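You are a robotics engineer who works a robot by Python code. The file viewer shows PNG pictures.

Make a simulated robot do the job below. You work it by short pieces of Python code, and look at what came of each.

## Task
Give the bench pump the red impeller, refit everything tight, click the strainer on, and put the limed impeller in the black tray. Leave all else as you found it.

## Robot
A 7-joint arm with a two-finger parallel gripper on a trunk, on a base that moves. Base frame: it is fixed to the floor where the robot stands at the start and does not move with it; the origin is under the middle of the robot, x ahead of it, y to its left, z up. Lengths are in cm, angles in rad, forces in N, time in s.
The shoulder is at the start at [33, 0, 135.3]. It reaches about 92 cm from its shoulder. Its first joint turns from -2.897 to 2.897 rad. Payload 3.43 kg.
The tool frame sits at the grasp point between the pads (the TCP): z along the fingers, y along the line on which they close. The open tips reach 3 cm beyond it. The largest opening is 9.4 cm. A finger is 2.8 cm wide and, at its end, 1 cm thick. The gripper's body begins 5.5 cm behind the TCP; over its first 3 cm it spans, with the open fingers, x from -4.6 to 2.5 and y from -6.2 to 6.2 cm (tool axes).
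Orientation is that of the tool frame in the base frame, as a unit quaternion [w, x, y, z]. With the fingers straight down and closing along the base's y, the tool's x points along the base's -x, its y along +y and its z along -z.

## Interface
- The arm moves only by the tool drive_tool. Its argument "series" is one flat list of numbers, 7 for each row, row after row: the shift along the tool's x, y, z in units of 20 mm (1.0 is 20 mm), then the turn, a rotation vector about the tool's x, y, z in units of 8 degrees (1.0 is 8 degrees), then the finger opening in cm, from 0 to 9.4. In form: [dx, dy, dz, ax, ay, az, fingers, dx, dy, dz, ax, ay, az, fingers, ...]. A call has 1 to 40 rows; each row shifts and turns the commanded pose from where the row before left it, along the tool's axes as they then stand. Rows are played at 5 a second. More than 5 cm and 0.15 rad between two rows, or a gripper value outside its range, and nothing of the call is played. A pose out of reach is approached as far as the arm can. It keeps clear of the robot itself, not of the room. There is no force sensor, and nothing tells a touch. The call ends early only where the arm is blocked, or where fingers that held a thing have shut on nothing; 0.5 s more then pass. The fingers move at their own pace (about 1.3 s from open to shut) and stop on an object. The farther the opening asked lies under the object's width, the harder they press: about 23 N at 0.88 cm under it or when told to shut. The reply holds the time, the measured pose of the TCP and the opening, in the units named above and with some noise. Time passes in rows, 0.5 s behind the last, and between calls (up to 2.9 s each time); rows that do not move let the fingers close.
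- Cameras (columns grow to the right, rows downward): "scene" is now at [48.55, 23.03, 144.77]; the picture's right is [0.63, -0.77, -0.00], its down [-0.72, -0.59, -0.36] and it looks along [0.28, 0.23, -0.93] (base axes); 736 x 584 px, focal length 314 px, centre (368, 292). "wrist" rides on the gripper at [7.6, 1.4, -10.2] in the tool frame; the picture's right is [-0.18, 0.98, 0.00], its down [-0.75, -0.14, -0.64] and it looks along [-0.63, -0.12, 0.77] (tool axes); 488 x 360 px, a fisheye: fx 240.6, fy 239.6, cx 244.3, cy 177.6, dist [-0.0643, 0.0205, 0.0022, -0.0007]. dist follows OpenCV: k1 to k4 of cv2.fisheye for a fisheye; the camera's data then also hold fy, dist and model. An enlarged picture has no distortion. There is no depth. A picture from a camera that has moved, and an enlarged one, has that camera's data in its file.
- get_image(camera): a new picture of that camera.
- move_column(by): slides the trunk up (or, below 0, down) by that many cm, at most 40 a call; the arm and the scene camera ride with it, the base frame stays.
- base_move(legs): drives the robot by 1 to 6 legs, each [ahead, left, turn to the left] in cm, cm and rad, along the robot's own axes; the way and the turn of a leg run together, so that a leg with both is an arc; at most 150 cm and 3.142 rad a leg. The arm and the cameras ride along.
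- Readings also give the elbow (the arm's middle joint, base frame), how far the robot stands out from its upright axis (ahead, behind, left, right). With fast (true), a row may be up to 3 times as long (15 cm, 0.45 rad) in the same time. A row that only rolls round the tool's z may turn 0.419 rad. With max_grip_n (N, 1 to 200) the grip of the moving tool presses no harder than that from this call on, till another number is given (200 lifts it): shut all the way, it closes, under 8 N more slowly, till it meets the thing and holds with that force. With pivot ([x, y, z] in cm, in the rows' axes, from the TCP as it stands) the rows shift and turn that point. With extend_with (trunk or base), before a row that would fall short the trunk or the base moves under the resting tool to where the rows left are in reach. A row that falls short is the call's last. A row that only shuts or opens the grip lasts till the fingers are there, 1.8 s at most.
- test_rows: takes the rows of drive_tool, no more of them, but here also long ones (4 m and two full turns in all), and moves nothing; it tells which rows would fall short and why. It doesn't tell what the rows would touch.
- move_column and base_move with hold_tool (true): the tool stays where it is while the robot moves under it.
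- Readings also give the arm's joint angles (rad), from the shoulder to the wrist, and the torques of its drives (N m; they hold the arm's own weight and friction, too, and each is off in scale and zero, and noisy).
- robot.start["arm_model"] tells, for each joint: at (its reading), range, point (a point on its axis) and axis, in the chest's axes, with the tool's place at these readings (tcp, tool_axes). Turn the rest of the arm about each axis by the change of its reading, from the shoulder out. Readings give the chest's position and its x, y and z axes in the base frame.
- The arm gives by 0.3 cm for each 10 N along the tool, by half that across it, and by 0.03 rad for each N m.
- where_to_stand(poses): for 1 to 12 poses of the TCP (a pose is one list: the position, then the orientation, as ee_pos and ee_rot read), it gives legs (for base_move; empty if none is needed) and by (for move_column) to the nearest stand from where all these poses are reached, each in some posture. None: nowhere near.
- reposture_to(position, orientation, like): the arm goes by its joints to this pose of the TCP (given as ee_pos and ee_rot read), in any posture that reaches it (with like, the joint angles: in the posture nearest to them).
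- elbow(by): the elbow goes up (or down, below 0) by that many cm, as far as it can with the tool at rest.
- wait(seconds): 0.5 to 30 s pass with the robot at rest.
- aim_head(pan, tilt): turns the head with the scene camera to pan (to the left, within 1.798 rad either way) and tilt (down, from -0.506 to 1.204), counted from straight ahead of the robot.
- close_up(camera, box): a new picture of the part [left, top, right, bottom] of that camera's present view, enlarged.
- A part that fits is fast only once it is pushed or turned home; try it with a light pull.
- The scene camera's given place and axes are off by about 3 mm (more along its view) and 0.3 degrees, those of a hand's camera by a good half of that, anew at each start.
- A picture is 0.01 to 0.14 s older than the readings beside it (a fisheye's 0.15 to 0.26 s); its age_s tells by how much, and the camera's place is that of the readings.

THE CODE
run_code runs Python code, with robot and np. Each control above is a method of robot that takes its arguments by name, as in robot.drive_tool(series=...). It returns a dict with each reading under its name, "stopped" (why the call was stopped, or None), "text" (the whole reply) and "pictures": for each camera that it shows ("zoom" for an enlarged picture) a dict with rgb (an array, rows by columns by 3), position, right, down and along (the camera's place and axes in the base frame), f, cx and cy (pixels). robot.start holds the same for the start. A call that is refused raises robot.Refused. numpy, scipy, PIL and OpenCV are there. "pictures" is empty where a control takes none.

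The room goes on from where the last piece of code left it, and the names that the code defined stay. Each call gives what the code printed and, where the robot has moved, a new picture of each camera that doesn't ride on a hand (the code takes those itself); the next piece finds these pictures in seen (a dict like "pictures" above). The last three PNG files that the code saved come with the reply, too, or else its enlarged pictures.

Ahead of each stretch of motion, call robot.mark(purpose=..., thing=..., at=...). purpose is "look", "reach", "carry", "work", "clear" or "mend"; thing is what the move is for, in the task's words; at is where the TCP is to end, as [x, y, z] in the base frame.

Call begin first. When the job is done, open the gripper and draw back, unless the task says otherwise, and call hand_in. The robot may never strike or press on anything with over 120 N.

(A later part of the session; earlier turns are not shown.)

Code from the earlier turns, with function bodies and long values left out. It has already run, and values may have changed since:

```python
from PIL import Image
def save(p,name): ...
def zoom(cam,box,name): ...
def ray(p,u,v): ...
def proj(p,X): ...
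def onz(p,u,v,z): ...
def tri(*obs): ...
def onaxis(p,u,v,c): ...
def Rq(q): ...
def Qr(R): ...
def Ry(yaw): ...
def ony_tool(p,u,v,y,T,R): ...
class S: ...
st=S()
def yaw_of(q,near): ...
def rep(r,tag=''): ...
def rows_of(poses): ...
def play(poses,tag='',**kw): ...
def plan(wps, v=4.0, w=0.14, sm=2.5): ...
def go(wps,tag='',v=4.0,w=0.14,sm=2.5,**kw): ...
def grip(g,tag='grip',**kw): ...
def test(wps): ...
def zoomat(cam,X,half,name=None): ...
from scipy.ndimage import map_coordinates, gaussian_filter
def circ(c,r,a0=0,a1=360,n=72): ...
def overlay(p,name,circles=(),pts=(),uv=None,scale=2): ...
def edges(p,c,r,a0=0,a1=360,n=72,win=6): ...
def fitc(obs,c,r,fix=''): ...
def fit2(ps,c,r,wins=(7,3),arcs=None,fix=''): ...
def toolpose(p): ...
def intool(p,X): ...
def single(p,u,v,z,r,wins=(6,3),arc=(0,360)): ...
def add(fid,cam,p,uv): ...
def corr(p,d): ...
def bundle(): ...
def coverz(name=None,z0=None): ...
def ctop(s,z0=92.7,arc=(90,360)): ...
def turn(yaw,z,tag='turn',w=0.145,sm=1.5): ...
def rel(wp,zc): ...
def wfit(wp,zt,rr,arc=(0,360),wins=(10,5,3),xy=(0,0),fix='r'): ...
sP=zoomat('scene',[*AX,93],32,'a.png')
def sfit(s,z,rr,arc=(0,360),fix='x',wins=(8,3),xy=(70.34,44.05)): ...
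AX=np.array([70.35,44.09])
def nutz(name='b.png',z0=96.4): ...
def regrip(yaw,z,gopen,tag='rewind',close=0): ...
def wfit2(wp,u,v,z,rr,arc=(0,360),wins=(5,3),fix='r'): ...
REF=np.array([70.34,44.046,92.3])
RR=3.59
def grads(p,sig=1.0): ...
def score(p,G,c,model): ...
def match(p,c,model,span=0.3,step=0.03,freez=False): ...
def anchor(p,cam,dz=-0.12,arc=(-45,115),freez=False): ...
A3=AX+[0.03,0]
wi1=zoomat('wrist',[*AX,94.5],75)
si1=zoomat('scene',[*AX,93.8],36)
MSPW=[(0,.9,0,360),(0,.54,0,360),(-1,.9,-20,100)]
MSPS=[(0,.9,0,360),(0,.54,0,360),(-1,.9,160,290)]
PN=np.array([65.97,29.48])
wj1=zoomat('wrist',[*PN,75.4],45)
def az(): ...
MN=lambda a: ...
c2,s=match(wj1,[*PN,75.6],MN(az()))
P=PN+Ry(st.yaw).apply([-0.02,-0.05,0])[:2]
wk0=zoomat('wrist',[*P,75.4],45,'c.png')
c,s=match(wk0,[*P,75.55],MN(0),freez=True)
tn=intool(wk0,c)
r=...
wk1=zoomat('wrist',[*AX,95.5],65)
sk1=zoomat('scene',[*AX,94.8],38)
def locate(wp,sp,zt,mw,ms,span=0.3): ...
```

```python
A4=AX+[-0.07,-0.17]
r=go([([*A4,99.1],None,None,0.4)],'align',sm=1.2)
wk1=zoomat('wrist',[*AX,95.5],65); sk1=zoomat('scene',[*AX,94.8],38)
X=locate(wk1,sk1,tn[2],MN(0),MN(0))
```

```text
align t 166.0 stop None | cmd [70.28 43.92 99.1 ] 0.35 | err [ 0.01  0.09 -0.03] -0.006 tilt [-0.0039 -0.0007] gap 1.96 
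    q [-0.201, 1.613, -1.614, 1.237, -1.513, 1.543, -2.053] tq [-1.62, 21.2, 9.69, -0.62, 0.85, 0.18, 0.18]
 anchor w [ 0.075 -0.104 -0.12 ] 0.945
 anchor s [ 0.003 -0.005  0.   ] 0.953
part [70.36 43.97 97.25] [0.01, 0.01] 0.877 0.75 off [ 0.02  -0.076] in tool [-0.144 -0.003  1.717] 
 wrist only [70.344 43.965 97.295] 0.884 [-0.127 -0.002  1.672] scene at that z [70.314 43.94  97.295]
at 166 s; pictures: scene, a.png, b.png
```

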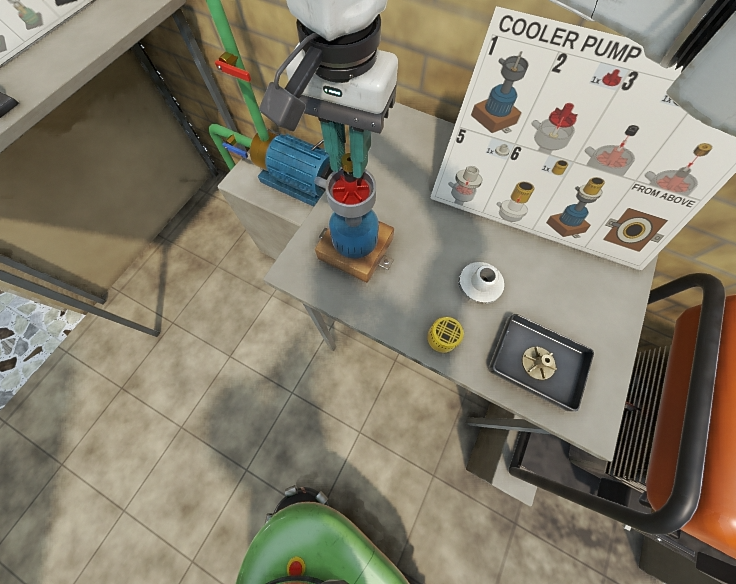

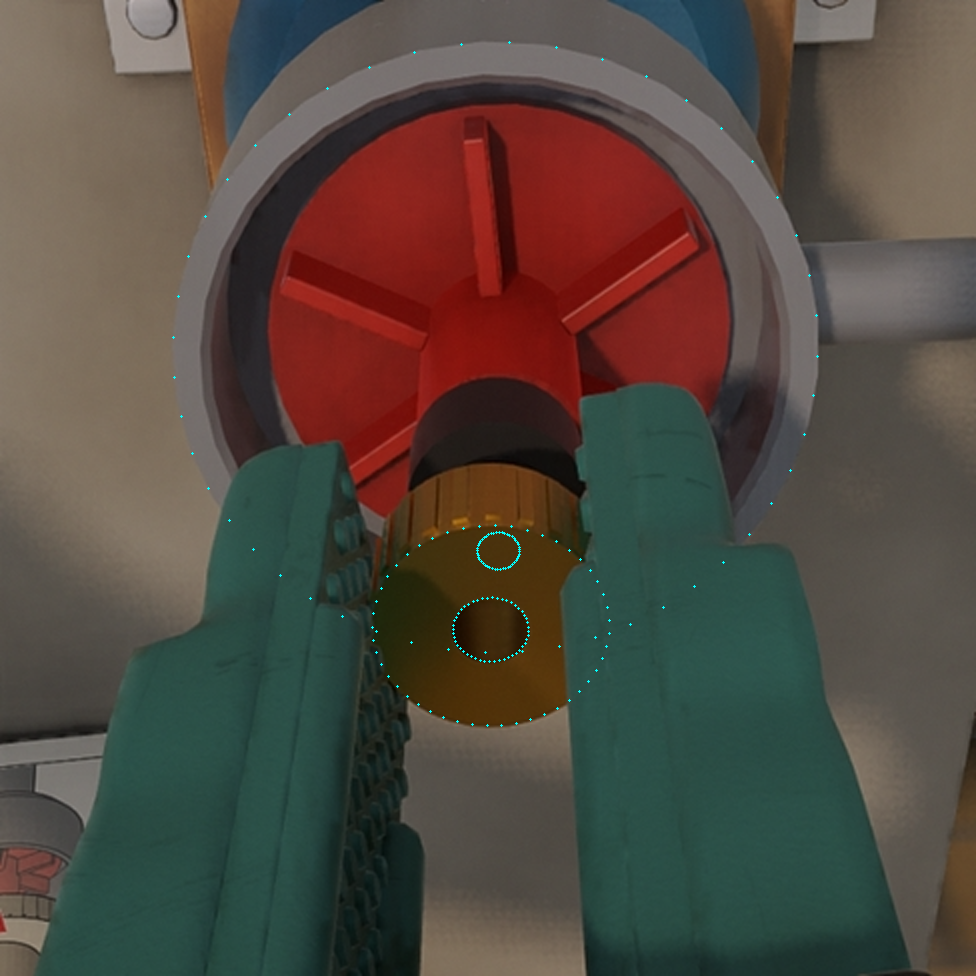

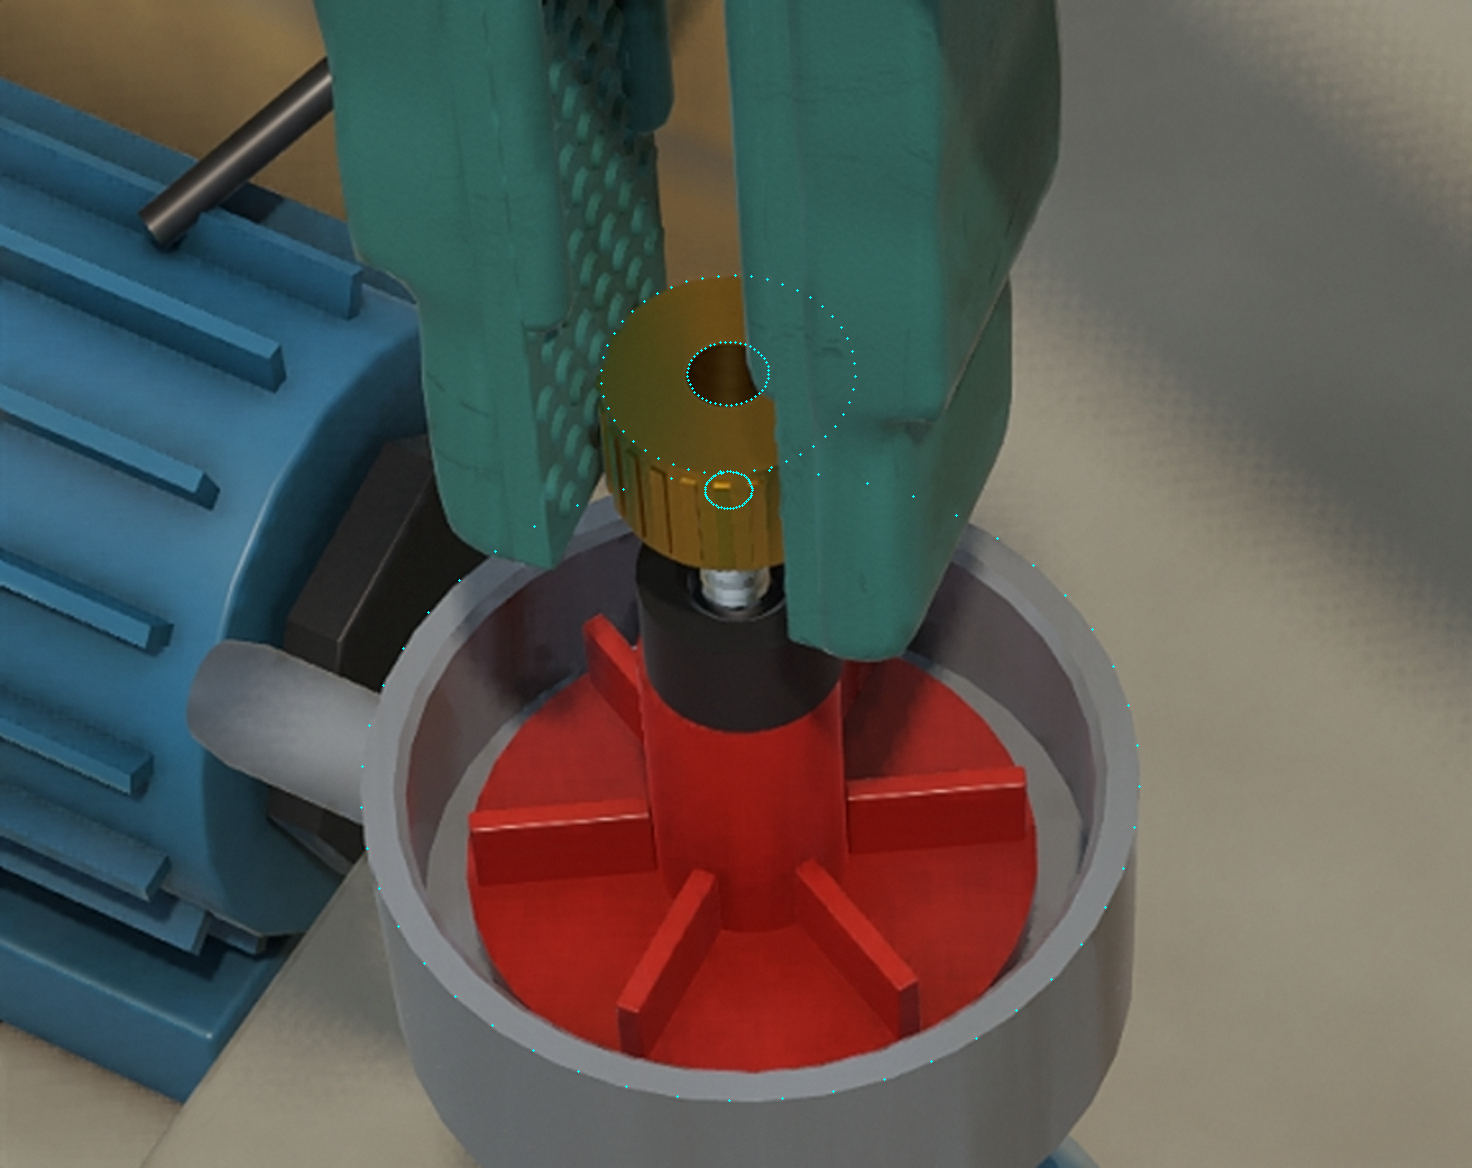

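```python
A4=A4+[0,0.06]
r=go([([*A4,98.9],None,None,0.25),([*A4,98.33],None,None,0.25)],'seat',sm=1.2)
wk1=zoomat('wrist',[*AX,95.3],68); sk1=zoomat('scene',[*AX,94.5],38)
X=locate(wk1,sk1,tn[2],MN(0),MN(0))
```

```text
seat t 167.2 stop None | cmd [70.28 43.98 98.33] 0.35 | err [0.   0.14 0.08] -0.006 tilt [-0.0039 -0.0007] gap 1.96 
    q [-0.202, 1.606, -1.62, 1.234, -1.518, 1.536, -2.054] tq [0.06, 19.66, 7.88, -0.77, 0.16, 0.36, 0.23]
 anchor w [ 0.029 -0.178 -0.12 ] 0.958
 anchor s [ 0.003 -0.     0.   ] 0.96
part [70.35 44.04 96.69] [0.02, 0.02] 1.09 0.82 off [ 0.01  -0.006] in tool [-0.085  0.003  1.68 ] 
 wrist only [70.414 44.05  96.634] 1.11 [-0.149 -0.01   1.735] scene at that z [70.369 44.078 96.634]
at 167 s; pictures: scene, a.png, b.png
```

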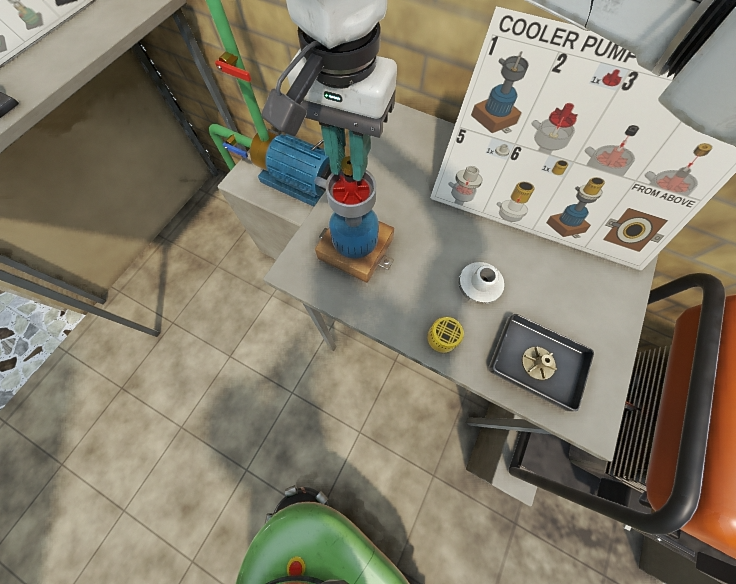

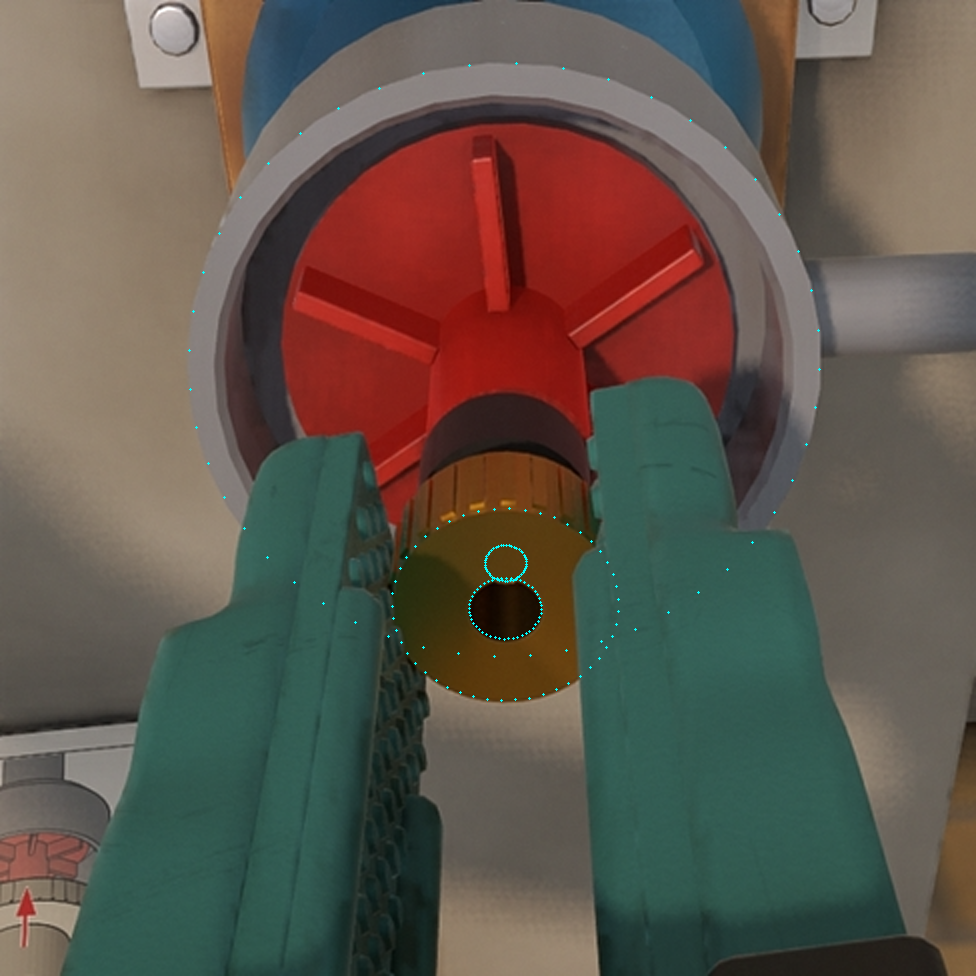

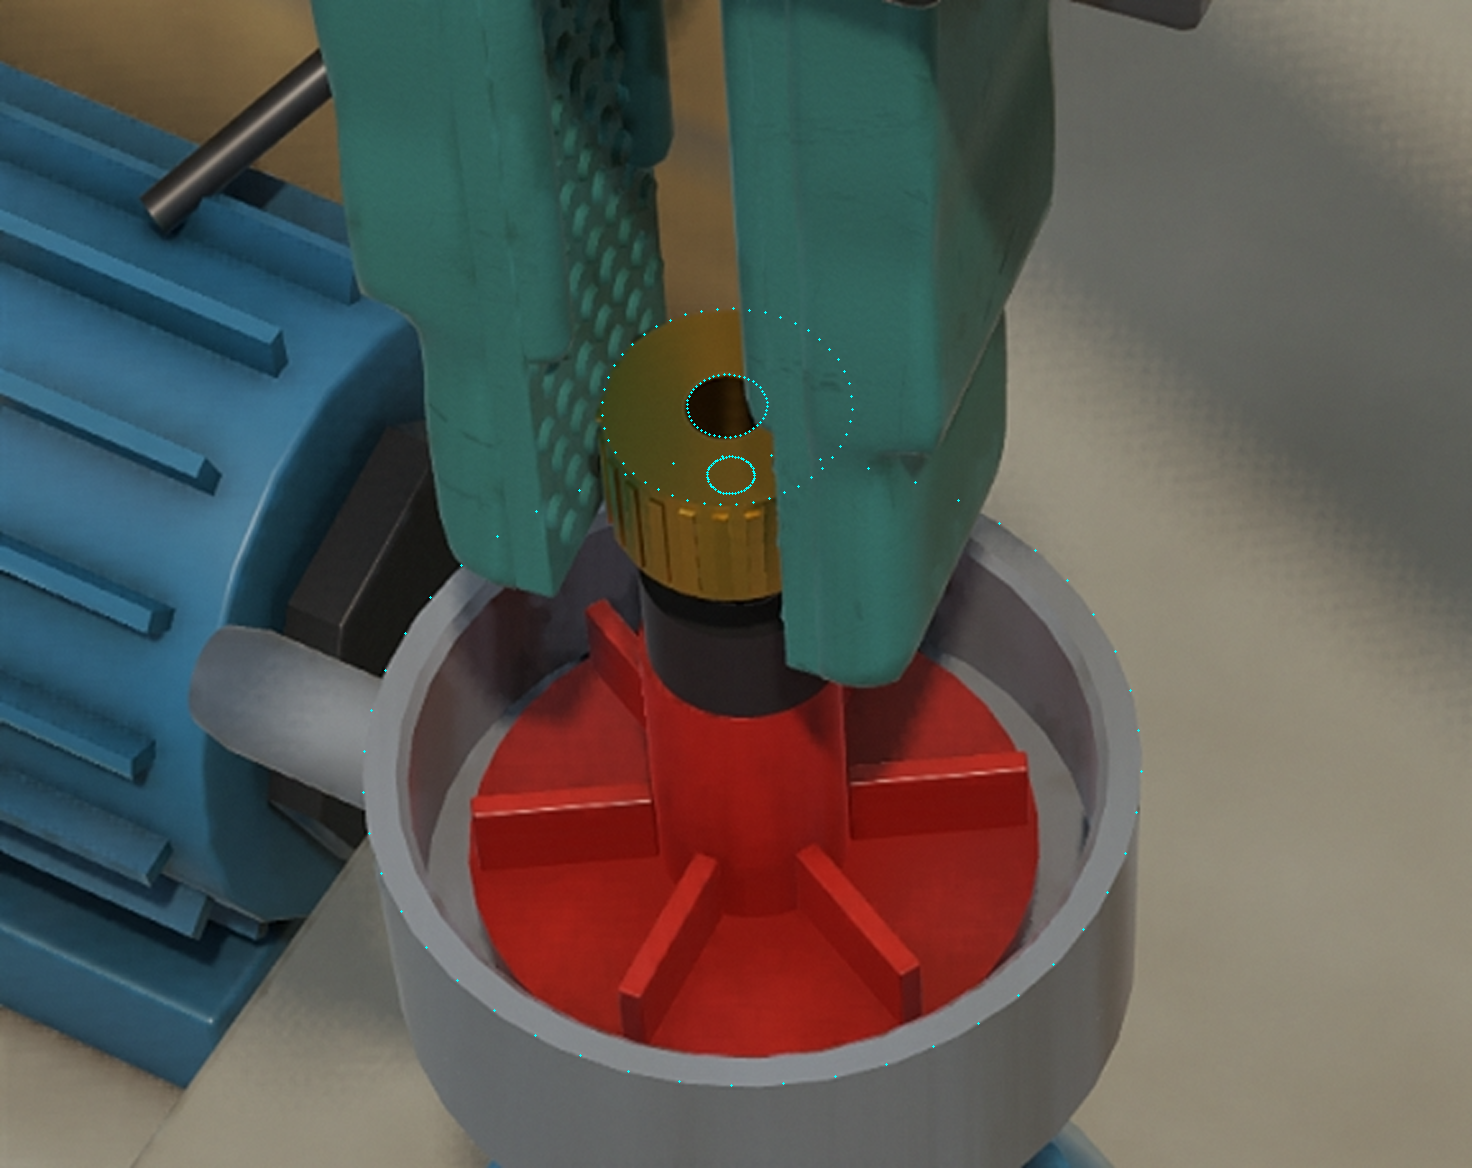

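```python
AC=np.array([70.34,44.05])
robot.mark(purpose='work',thing='nut',at=[*AC,98.24])
r=go([([*AC,98.29],-1.8,None),([*AC,98.24],-4.62,None)],'screw',w=0.33,sm=1.5)
def nutz(name='b.png',z0=96.5):
    s=zoomat('scene',[*AX,94.3],32); Sx=anchor(s,'s'); G=grads(Sx)
    zs=np.arange(z0-.25,z0+.25,.004); sc_=[score(Sx,G,[70.34,44.05,z],MN(0)) for z in zs]; z=zs[int(np.argmax(sc_))]
    overlay(Sx,name,[([70.34,44.05,z],1.05),([70.34,44.05,z],.335)],scale=1); return round(z,3),round(max(sc_),2)
print(nutz(z0=96.6))
for s_ in (sP,sk1):
    Sx=anchor(s_,'s');G=grads(Sx);zs=np.arange(96.1,96.9,.004);print(zs[int(np.argmax([score(Sx,G,[70.34,44.05,z],MN(0)) for z in zs]))])
wl=zoomat('wrist',[*AX,96.4],50,'a.png')
```

```text
screw t 171.1 stop None | cmd [70.34 44.05 98.24] -4.62 | err [-0.02  0.04  0.06] 0.002 tilt [ 0.0043 -0.0012] gap 1.96 
    q [-0.209, 1.658, -1.705, 1.236, -1.449, 1.475, 2.909] tq [-1.58, 19.21, 9.24, -0.73, 0.74, -0.45, 0.26]
 anchor s [-0.002 -0.002 -0.   ] 0.92
(np.float64(96.602), np.float64(0.35))
 anchor s [ 0.001 -0.001  0.   ] 0.835
96.27600000000021
 anchor s [ 0.003 -0.     0.   ] 0.96
96.6720000000007
at 171 s; pictures: scene, b.png, a.png
```

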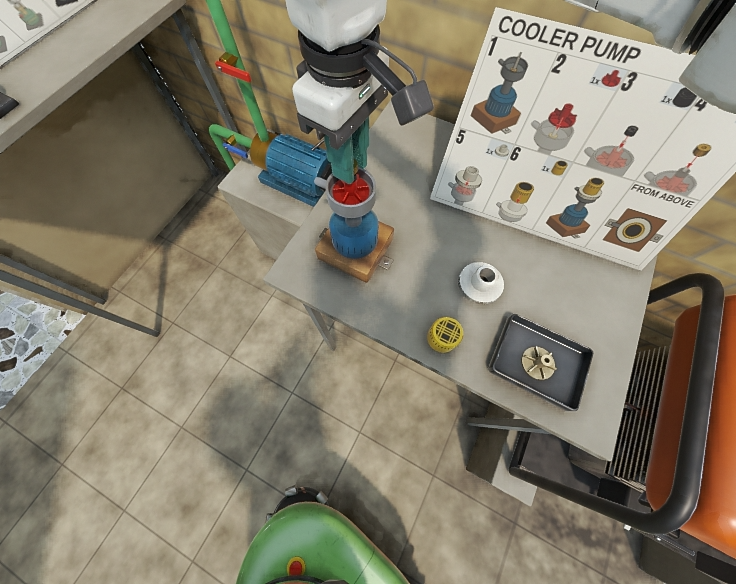

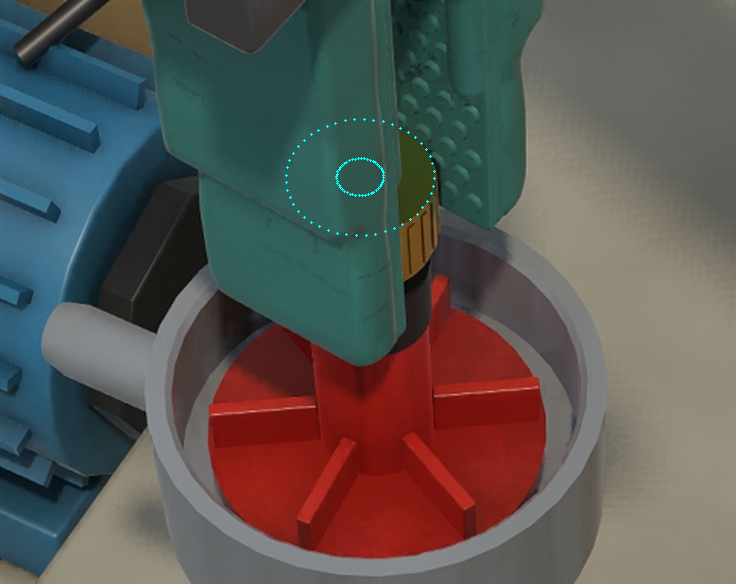

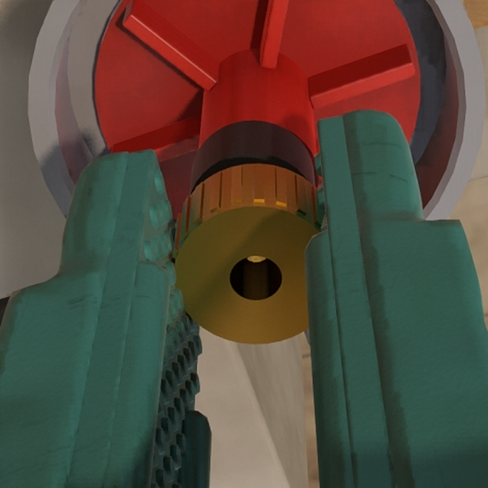

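```python
robot.mark(purpose='work',thing='nut',at=[*AC,98.1])
zn=96.595
for k in range(3):
    r=regrip(1.2,zn+1.8,3.3)
    zm=nutz(z0=zn); print('nut top',zm,'expected',zn)
    assert abs(zm[0]-zn)<0.035
    r=grip(0)
    r=turn(-4.62,zn+1.8-0.12,'screw',w=0.4)
    zn-=0.0926
r=regrip(1.2,zn+1.75,3.3)
print('nut top',nutz(z0=zn),'expected',zn)
wl=zoomat('wrist',[*AX,96.2],45,'a.png')
```

```text
rewind t 175.3 stop None | cmd [70.34 44.05 98.4 ] 1.2 | err [-0.01  0.04 -0.16] 0.001 tilt [0. 0.] gap 3.36 
    q [-0.204, 1.606, -1.618, 1.23, -1.52, 1.538, -2.909] tq [-1.92, 20.97, 9.57, 0.02, 0.82, 0.26, 0.27]
 anchor s [ 0.003 -0.001 -0.   ] 0.918
nut top (np.float64(96.597), np.float64(1.14)) expected 96.595
grip t 176.3 stop None | cmd [70.34 44.05 98.4 ] 1.2 | err [-0.01  0.11 -0.12] 0.001 tilt [-0.0033 -0.0023] gap 1.96 
    q [-0.204, 1.606, -1.618, 1.23, -1.52, 1.539, -2.909] tq [-1.55, 21.26, 9.65, -0.11, 0.88, 0.24, 0.22]
screw t 180.1 stop None | cmd [70.34 44.05 98.28] -4.62 | err [ 0.05  0.02 -0.07] -0.0 tilt [ 0.0001 -0.0028] gap 1.96 
    q [-0.209, 1.656, -1.703, 1.23, -1.447, 1.477, 2.908] tq [-1.82, 21.47, 8.91, -1.09, 0.62, 0.07, 0.24]
rewind t 184.3 stop None | cmd [70.34 44.05 98.3 ] 1.2 | err [-0.17  0.14 -0.24] 0.004 tilt [0.0016 0.0011] gap 3.25 
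    q [-0.202, 1.604, -1.625, 1.236, -1.522, 1.529, -2.908] tq [-2.0, 21.01, 9.46, -0.31, 0.8, 0.16, 0.28]
 anchor s [ 0.002 -0.005 -0.   ] 0.916
nut top (np.float64(96.504), np.float64(1.14)) expected 96.5024
grip t 185.1 stop None | cmd [70.34 44.05 98.3 ] 1.2 | err [-0.12  0.14 -0.19] 0.001 tilt [0.0017 0.0011] gap 1.98 
    q [-0.204, 1.604, -1.625, 1.234, -1.522, 1.529, -2.908] tq [-2.41, 21.31, 9.7, 0.1, 1.05, 0.23, 0.26]
screw t 188.9 stop None | cmd [70.34 44.05 98.18] -4.62 | err [ 0.06  0.18 -0.25] -0.0 tilt [ 0.0044 -0.004 ] gap 1.97 
    q [-0.211, 1.646, -1.696, 1.232, -1.461, 1.48, 2.911] tq [-1.9, 20.89, 8.87, -0.34, 0.87, 0.1, 0.22]
rewind t 193.2 stop None | cmd [70.34 44.05 98.21] 1.2 | err [ 0.06  0.16 -0.25] 0.003 tilt [-0.0023  0.0033] gap 3.37 
    q [-0.202, 1.593, -1.616, 1.234, -1.532, 1.531, -2.909] tq [-1.68, 21.69, 9.72, 0.13, 0.86, 0.29, 0.28]
 anchor s [0.005 0.004 0.   ] 0.911
nut top (np.float64(96.412), np.float64(1.12)) expected 96.40979999999999
grip t 193.9 stop None | cmd [70.34 44.05 98.21] 1.2 | err [ 0.07  0.18 -0.3 ] 0.003 tilt [-0.0039  0.0022] gap 1.96 
    q [-0.202, 1.593, -1.616, 1.232, -1.532, 1.531, -2.911] tq [-1.62, 21.42, 9.57, -0.27, 0.75, 0.25, 0.25]
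screw t 197.7 stop None | cmd [70.34 44.05 98.09] -4.62 | err [-0.03  0.05 -0.27] 0.002 tilt [0.0013 0.0015] gap 1.99 
    q [-0.206, 1.635, -1.682, 1.237, -1.475, 1.484, 2.911] tq [-1.89, 20.35, 8.28, 0.08, 1.17, 0.92, 0.26]
rewind t 202.0 stop None | cmd [70.34 44.05 98.07] 1.2 | err [ 0.05  0.13 -0.2 ] 0.005 tilt [-0.0023  0.0033] gap 3.26 
    q [-0.204, 1.58, -1.607, 1.23, -1.546, 1.538, -2.915] tq [-1.33, 21.62, 9.96, 0.07, 0.9, 0.33, 0.26]
 anchor s [-0.002 -0.005  0.   ] 0.917
nut top (np.float64(96.319), np.float64(1.1)) expected 96.31719999999999
at 202 s; pictures: scene, b.png, a.png
```

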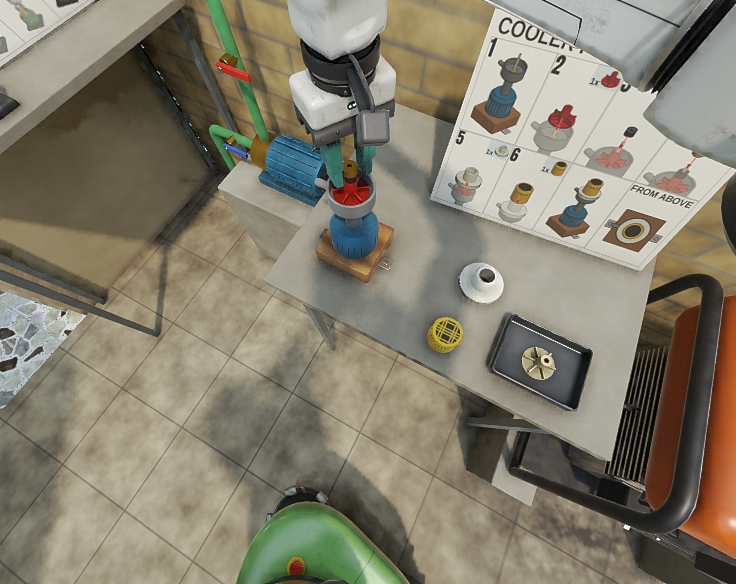

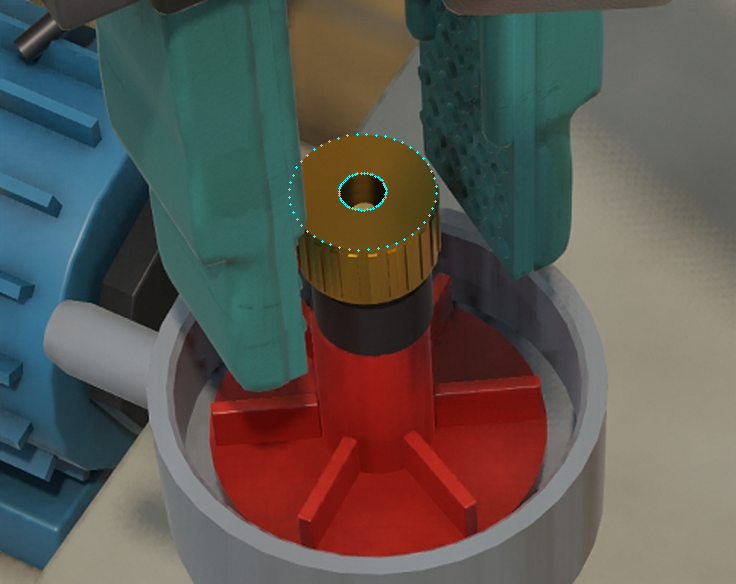

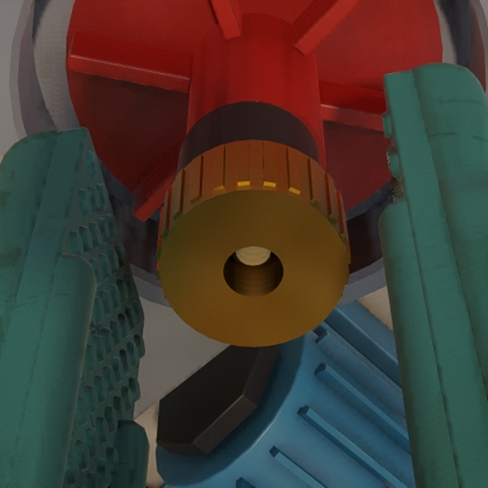

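```python
robot.mark(purpose='work',thing='nut',at=[*AC,98.0])
r=grip(0)
wm0=zoom('wrist',[215,125,285,195],'c.png')
r=turn(-1.3,98.0,'screw',w=0.36)
wm1=zoom('wrist',[215,125,285,195],'a.png')
r=turn(-1.62,98.0,'tighten',w=0.1,sm=1)
wm2=zoom('wrist',[215,125,285,195],'b.png')
```

```text
grip t 202.7 stop None | cmd [70.34 44.05 98.07] 1.2 | err [ 0.08  0.13 -0.22] 0.005 tilt [-0.0023  0.0033] gap 1.97 
    q [-0.204, 1.58, -1.607, 1.229, -1.548, 1.538, -2.915] tq [-2.02, 21.15, 9.64, 0.27, 0.97, 0.25, 0.2]
screw t 205.0 stop None | cmd [70.34 44.05 98.  ] -1.3 | err [-0.    0.19 -0.2 ] -0.004 tilt [0. 0.] gap 1.97 
    q [-0.206, 1.613, -1.639, 1.232, -1.508, 1.52, -0.403] tq [-2.05, 21.07, 9.61, 0.11, 1.22, 0.8, 0.26]
tighten t 206.2 stop None | cmd [70.34 44.05 98.  ] -1.62 | err [-0.    0.16 -0.2 ] 0.008 tilt [0.0043 0.0013] gap 1.97 
    q [-0.204, 1.618, -1.646, 1.236, -1.506, 1.511, -0.093] tq [-1.76, 20.67, 8.45, 0.64, 1.22, 0.62, 0.26]
at 206 s; pictures: scene, c.png, a.png, b.png
```

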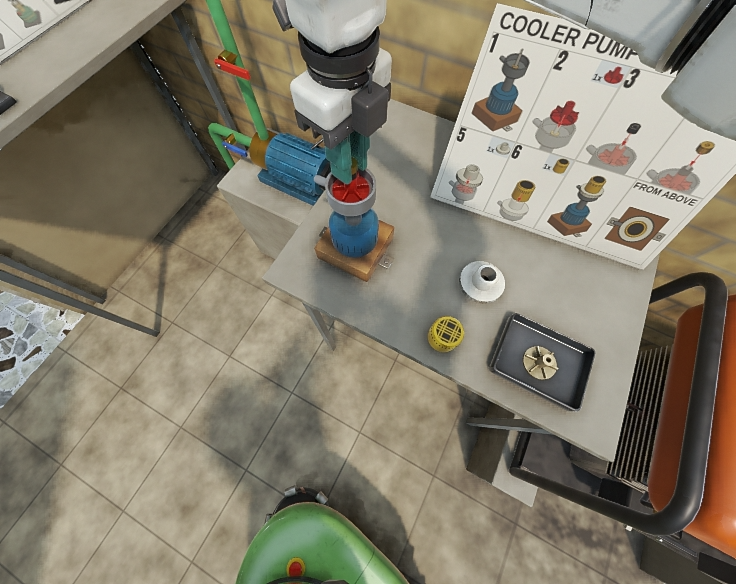

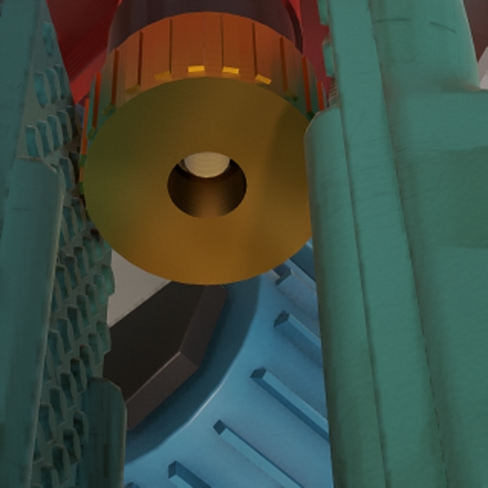

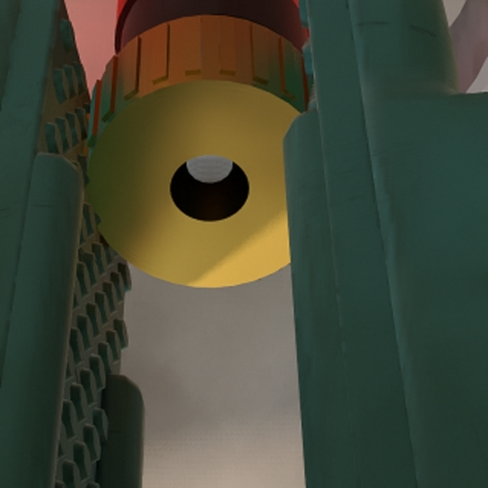

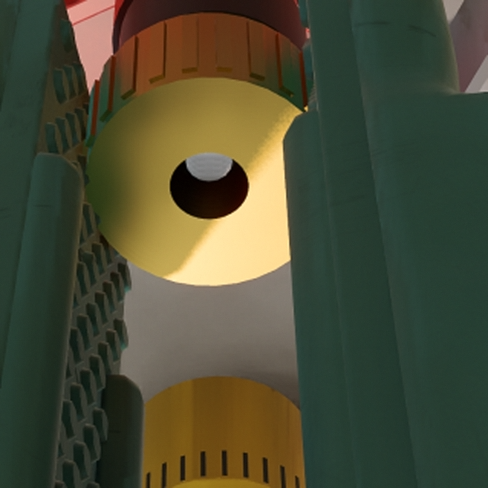

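```python
def unwrap(wp,c,rr,dz0,dz1,a0,a1,n=600,m=40):
    rows=[]
    img=np.asarray(wp['rgb'],float)
    for dz in np.linspace(dz0,dz1,m):
        P=proj(wp,circ(np.array(c)+[0,0,dz],rr,a0,a1,n)); rows.append(np.stack([map_coordinates(img[...,k],[P[:,1],P[:,0]],order=1) for k in range(3)],1))
    return np.array(rows)
def nutstrip(wp):
    T,Rm=toolpose(wp); c,s=match(wp,T+Rm.apply([0,0,1.45]),MN(0),span=.24,freez=True); ex=Rm.apply([1,0,0]); a=np.degrees(np.arctan2(ex[1],ex[0]))
    im=unwrap(wp,c,1.07,-.05,-1.0,a-60,a+40); return np.clip(im*110/im.mean(),0,255)
strips=[nutstrip(w_) for w_ in (wm0,wm1,wm2)]
r=turn(-1.75,98.0,'tighten',w=0.1,sm=1)
wm3=zoom('wrist',[215,125,285,195],'b.png'); strips.append(nutstrip(wm3))
Image.fromarray(np.vstack(strips).astype(np.uint8)).resize((1200,80*len(strips))).save('a.png')
```

```text
tighten t 207.0 stop None | cmd [70.34 44.05 98.  ] -1.75 | err [-0.    0.15 -0.2 ] 0.008 tilt [ 0.0028 -0.0002] gap 1.97 
    q [-0.206, 1.62, -1.649, 1.234, -1.501, 1.511, 0.035] tq [-1.51, 20.85, 8.81, -0.39, 0.8, 0.14, 0.34]
at 207 s; pictures: scene, b.png, a.png
```

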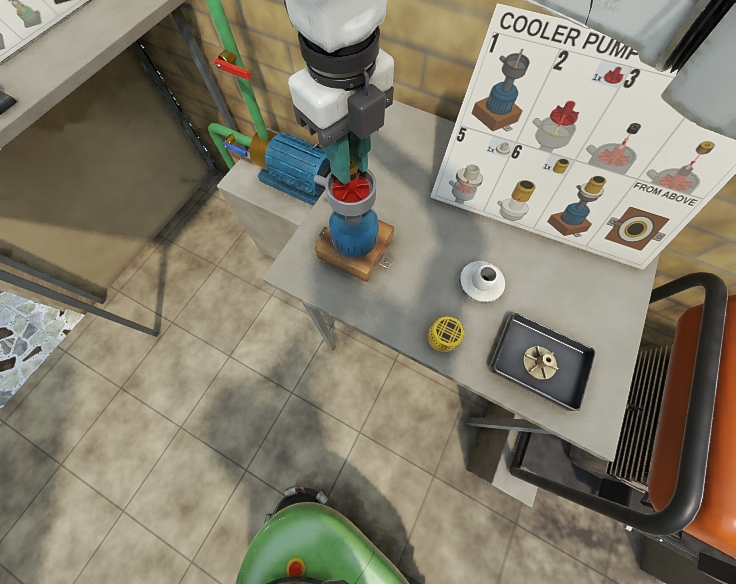

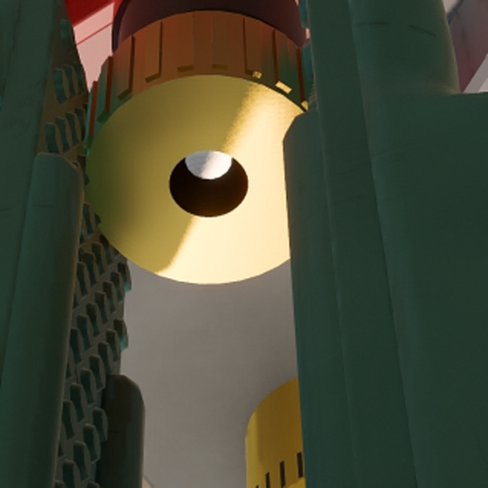

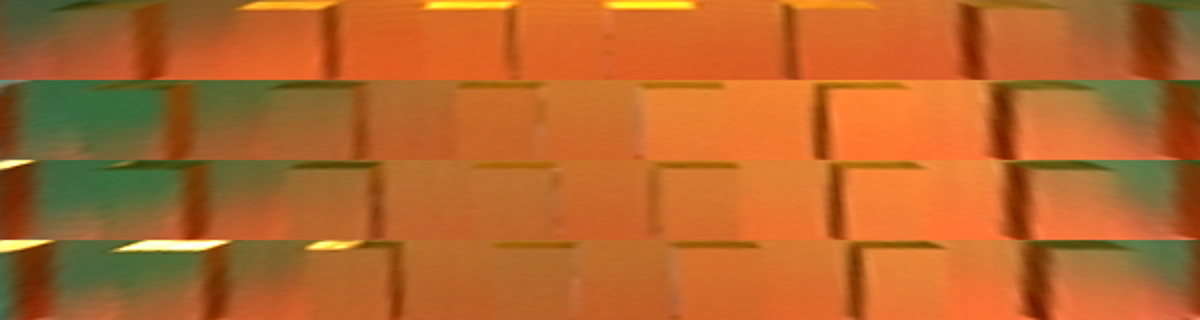

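```python
r=turn(-1.9,98.0,'tighten',w=0.1,sm=1)
wm4=zoom('wrist',[215,125,285,195],'b.png'); strips.append(nutstrip(wm4))
Image.fromarray(np.vstack(strips).astype(np.uint8)).resize((1200,80*len(strips))).save('a.png')
```

```text
tighten t 207.9 stop None | cmd [70.34 44.05 98.  ] -1.9 | err [-0.    0.16 -0.21] 0.008 tilt [0. 0.] gap 1.97 
    q [-0.206, 1.621, -1.653, 1.232, -1.496, 1.51, 0.185] tq [-1.5, 20.59, 9.21, -0.9, 0.73, 0.18, 0.39]
at 208 s; pictures: scene, b.png, a.png
```

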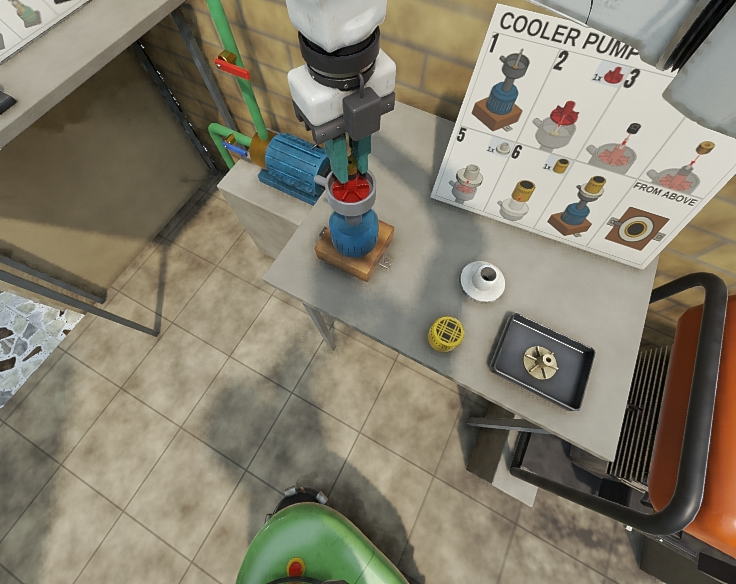

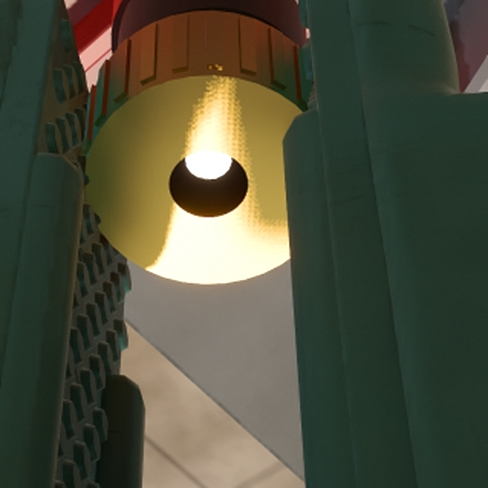

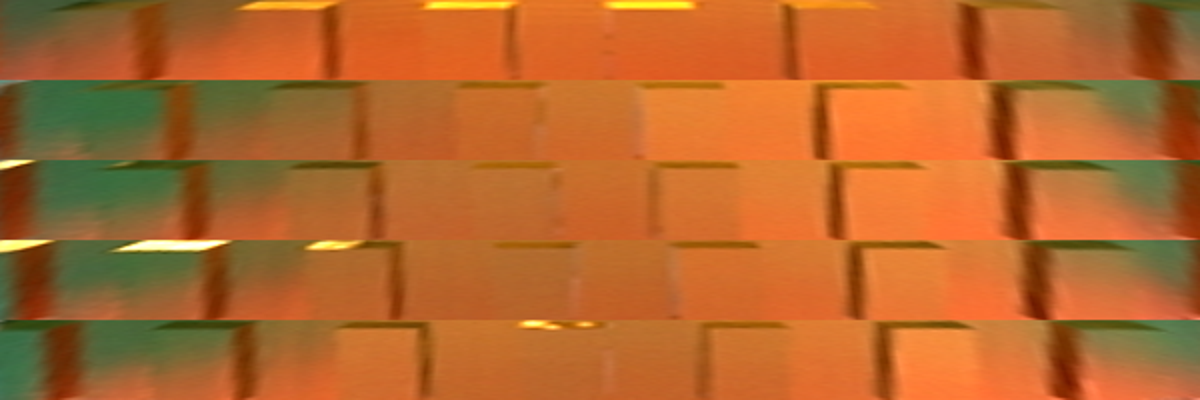

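```python
r=turn(-2.1,98.0,'tighten',w=0.1,sm=1)
wm5=zoom('wrist',[215,125,285,195]); strips.append(nutstrip(wm5))
Image.fromarray(np.vstack(strips).astype(np.uint8)).resize((1200,80*len(strips))).save('a.png')
print(nutz(z0=96.27))
```

```text
tighten t 209.3 stop None | cmd [70.34 44.05 98.  ] -2.1 | err [ 0.02  0.19 -0.2 ] 0.006 tilt [-0.0027  0.0007] gap 2.0 
    q [-0.208, 1.623, -1.656, 1.227, -1.491, 1.51, 0.384] tq [-1.39, 22.0, 10.36, -1.08, 0.83, 0.21, 0.28]
Traceback (most recent call last):
  File "code67", line 3, in <module>
    wm5=zoom('wrist',[215,125,285,195]); strips.append(nutstrip(wm5))
TypeError: zoom() missing 1 required positional argument: 'name'
at 209 s; pictures: scene
```

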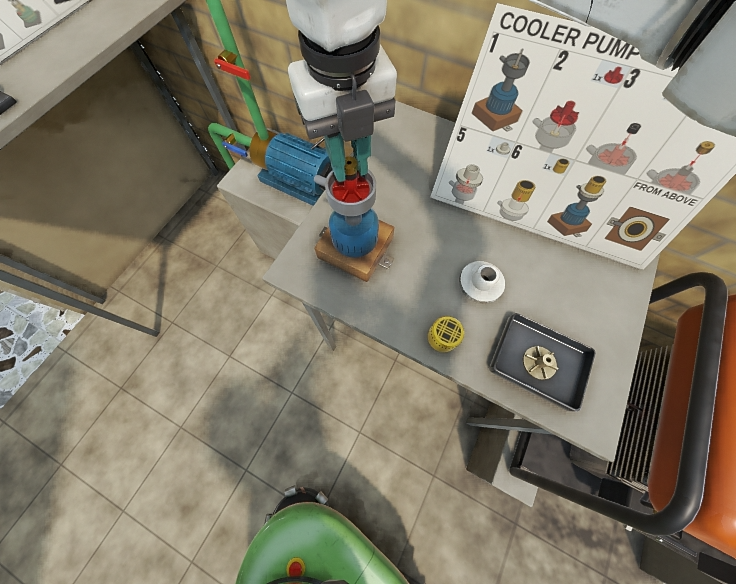

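```python
wm5=zoom('wrist',[215,125,285,195],'c.png'); strips.append(nutstrip(wm5))
Image.fromarray(np.vstack(strips).astype(np.uint8)).resize((1200,80*len(strips))).save('a.png')
print(nutz(z0=96.27))
```

```text
anchor s [-0.007 -0.007  0.   ] 0.924
(np.float64(96.264), np.float64(1.02))
at 209 s; pictures: c.png, a.png, b.png
```

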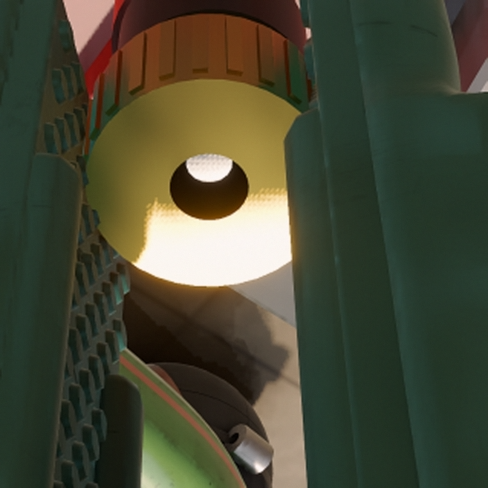

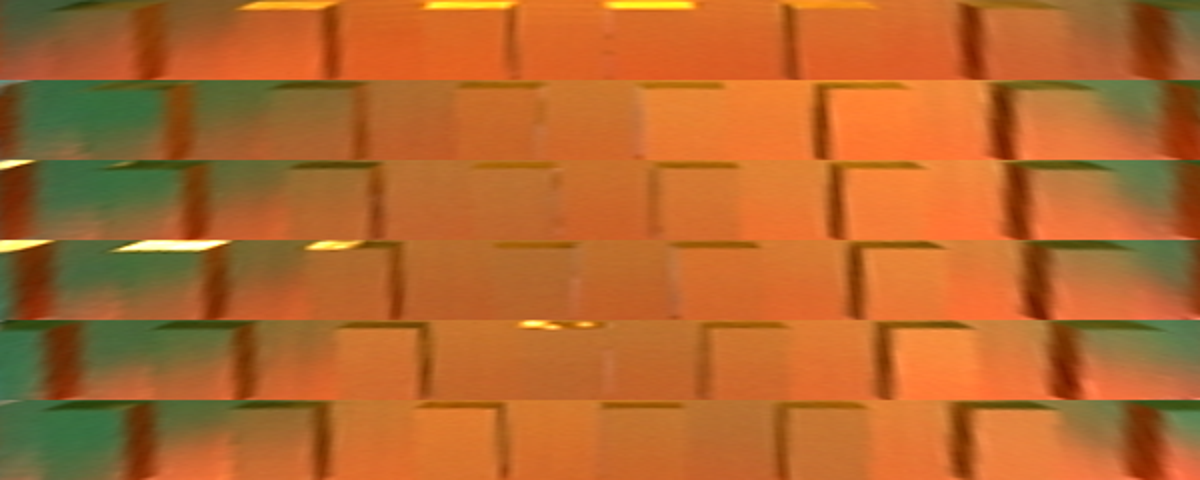

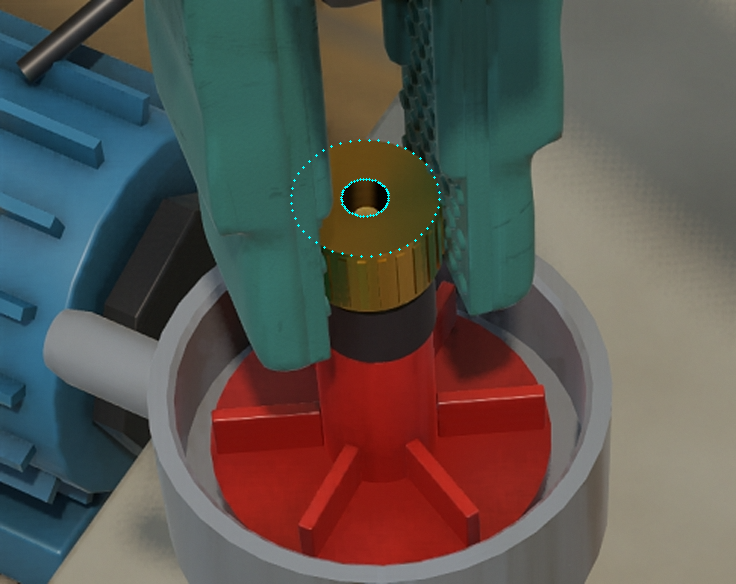

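```python
r=turn(-2.27,98.0,'tighten',w=0.1,sm=1)
wm6=zoom('wrist',[215,125,285,195],'c.png'); strips.append(nutstrip(wm6))
Image.fromarray(np.vstack(strips[-3:]).astype(np.uint8)).resize((1200,240)).save('a.png')
print(nutz(z0=96.27))
import os; os.remove('c.png')
```

```text
tighten t 210.4 stop None | cmd [70.34 44.05 98.  ] -2.27 | err [ 0.02  0.17 -0.17] 0.004 tilt [-0.0027  0.001 ] gap 2.03 
    q [-0.206, 1.625, -1.66, 1.23, -1.485, 1.504, 0.555] tq [-1.22, 22.42, 10.02, -1.34, 0.7, 0.44, 0.21]
 anchor s [-0.004 -0.005  0.   ] 0.907
(np.float64(96.268), np.float64(1.06))
at 210 s; pictures: scene, a.png, b.png
```

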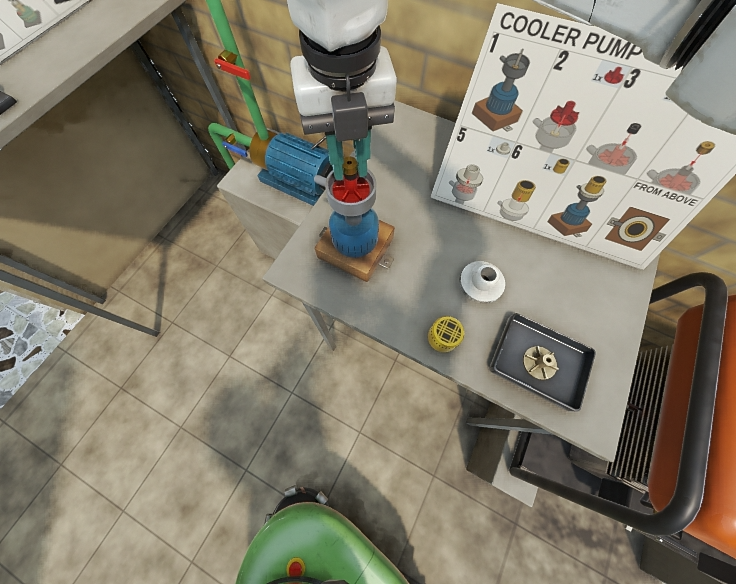

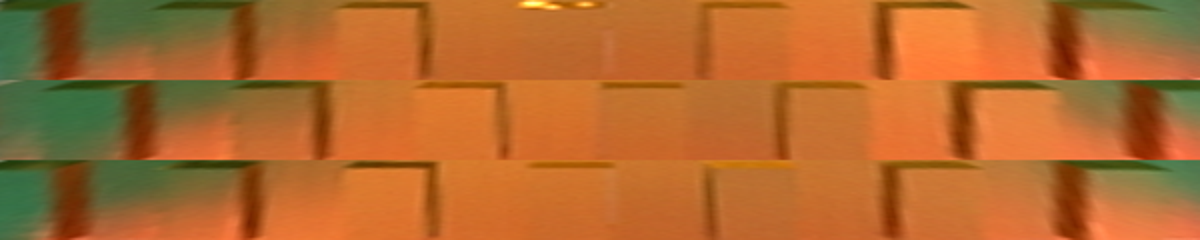

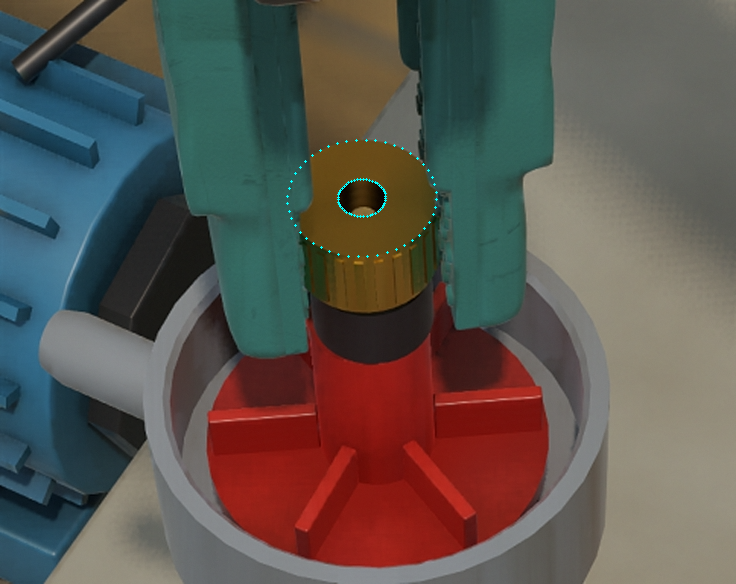

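```python
robot.mark(purpose='clear',thing='nut',at=[*AC,101])
r=grip(3.6)
PC=np.array([79.48,21.45])
robot.mark(purpose='reach',thing='cover',at=[*PC,77.35])
r=go([([*AC,100.8],None,4.5,2.0),([71,42.3,101.8],None,5.5,2.5),([74.5,33,101],-2.3,8),([*PC,90],-2.3,9.4),([*PC,80],-2.3,9.4,3.3)],'tocover')
wn1=zoomat('wrist',[*PC,76.5],90); print(nutz(z0=96.27))
MC=lambda a:[(0,1.395,0,360),(-2.9,3.99,a-100,a+100),(-2.9,2.0,a-60,a+60)]
c,s=match(wn1,[*PC,78.3],MC(az()),freez=True); print(c,s,intool(wn1,c))
overlay(wn1,'a.png',[(c,1.395),(c-[0,0,2.9],3.99)])
```

```text
grip t 211.7 stop None | cmd [70.34 44.05 98.  ] -2.27 | err [-0.06  0.06 -0.19] 0.004 tilt [-0.0027  0.001 ] gap 3.6 
    q [-0.206, 1.627, -1.66, 1.23, -1.484, 1.506, 0.557] tq [-1.47, 20.92, 9.42, -0.34, 0.77, 0.16, 0.26]
tocover t 215.6 stop None | cmd [79.48 21.45 80.  ] -2.3 | err [ 0.1   0.28 -0.2 ] 0.005 tilt [-0.001  -0.0026] gap 9.14 
    q [0.312, 1.37, -1.841, 1.386, -1.728, 1.272, 0.278] tq [-1.55, 19.43, 9.68, 1.33, 0.84, 0.28, 0.21]
 anchor s [-0.001 -0.004 -0.   ] 0.961
(np.float64(96.272), np.float64(1.15))
[79.486 21.329 78.354] 1.269 [-0.232  0.091  1.475]
at 216 s; pictures: scene, b.png, a.png
```

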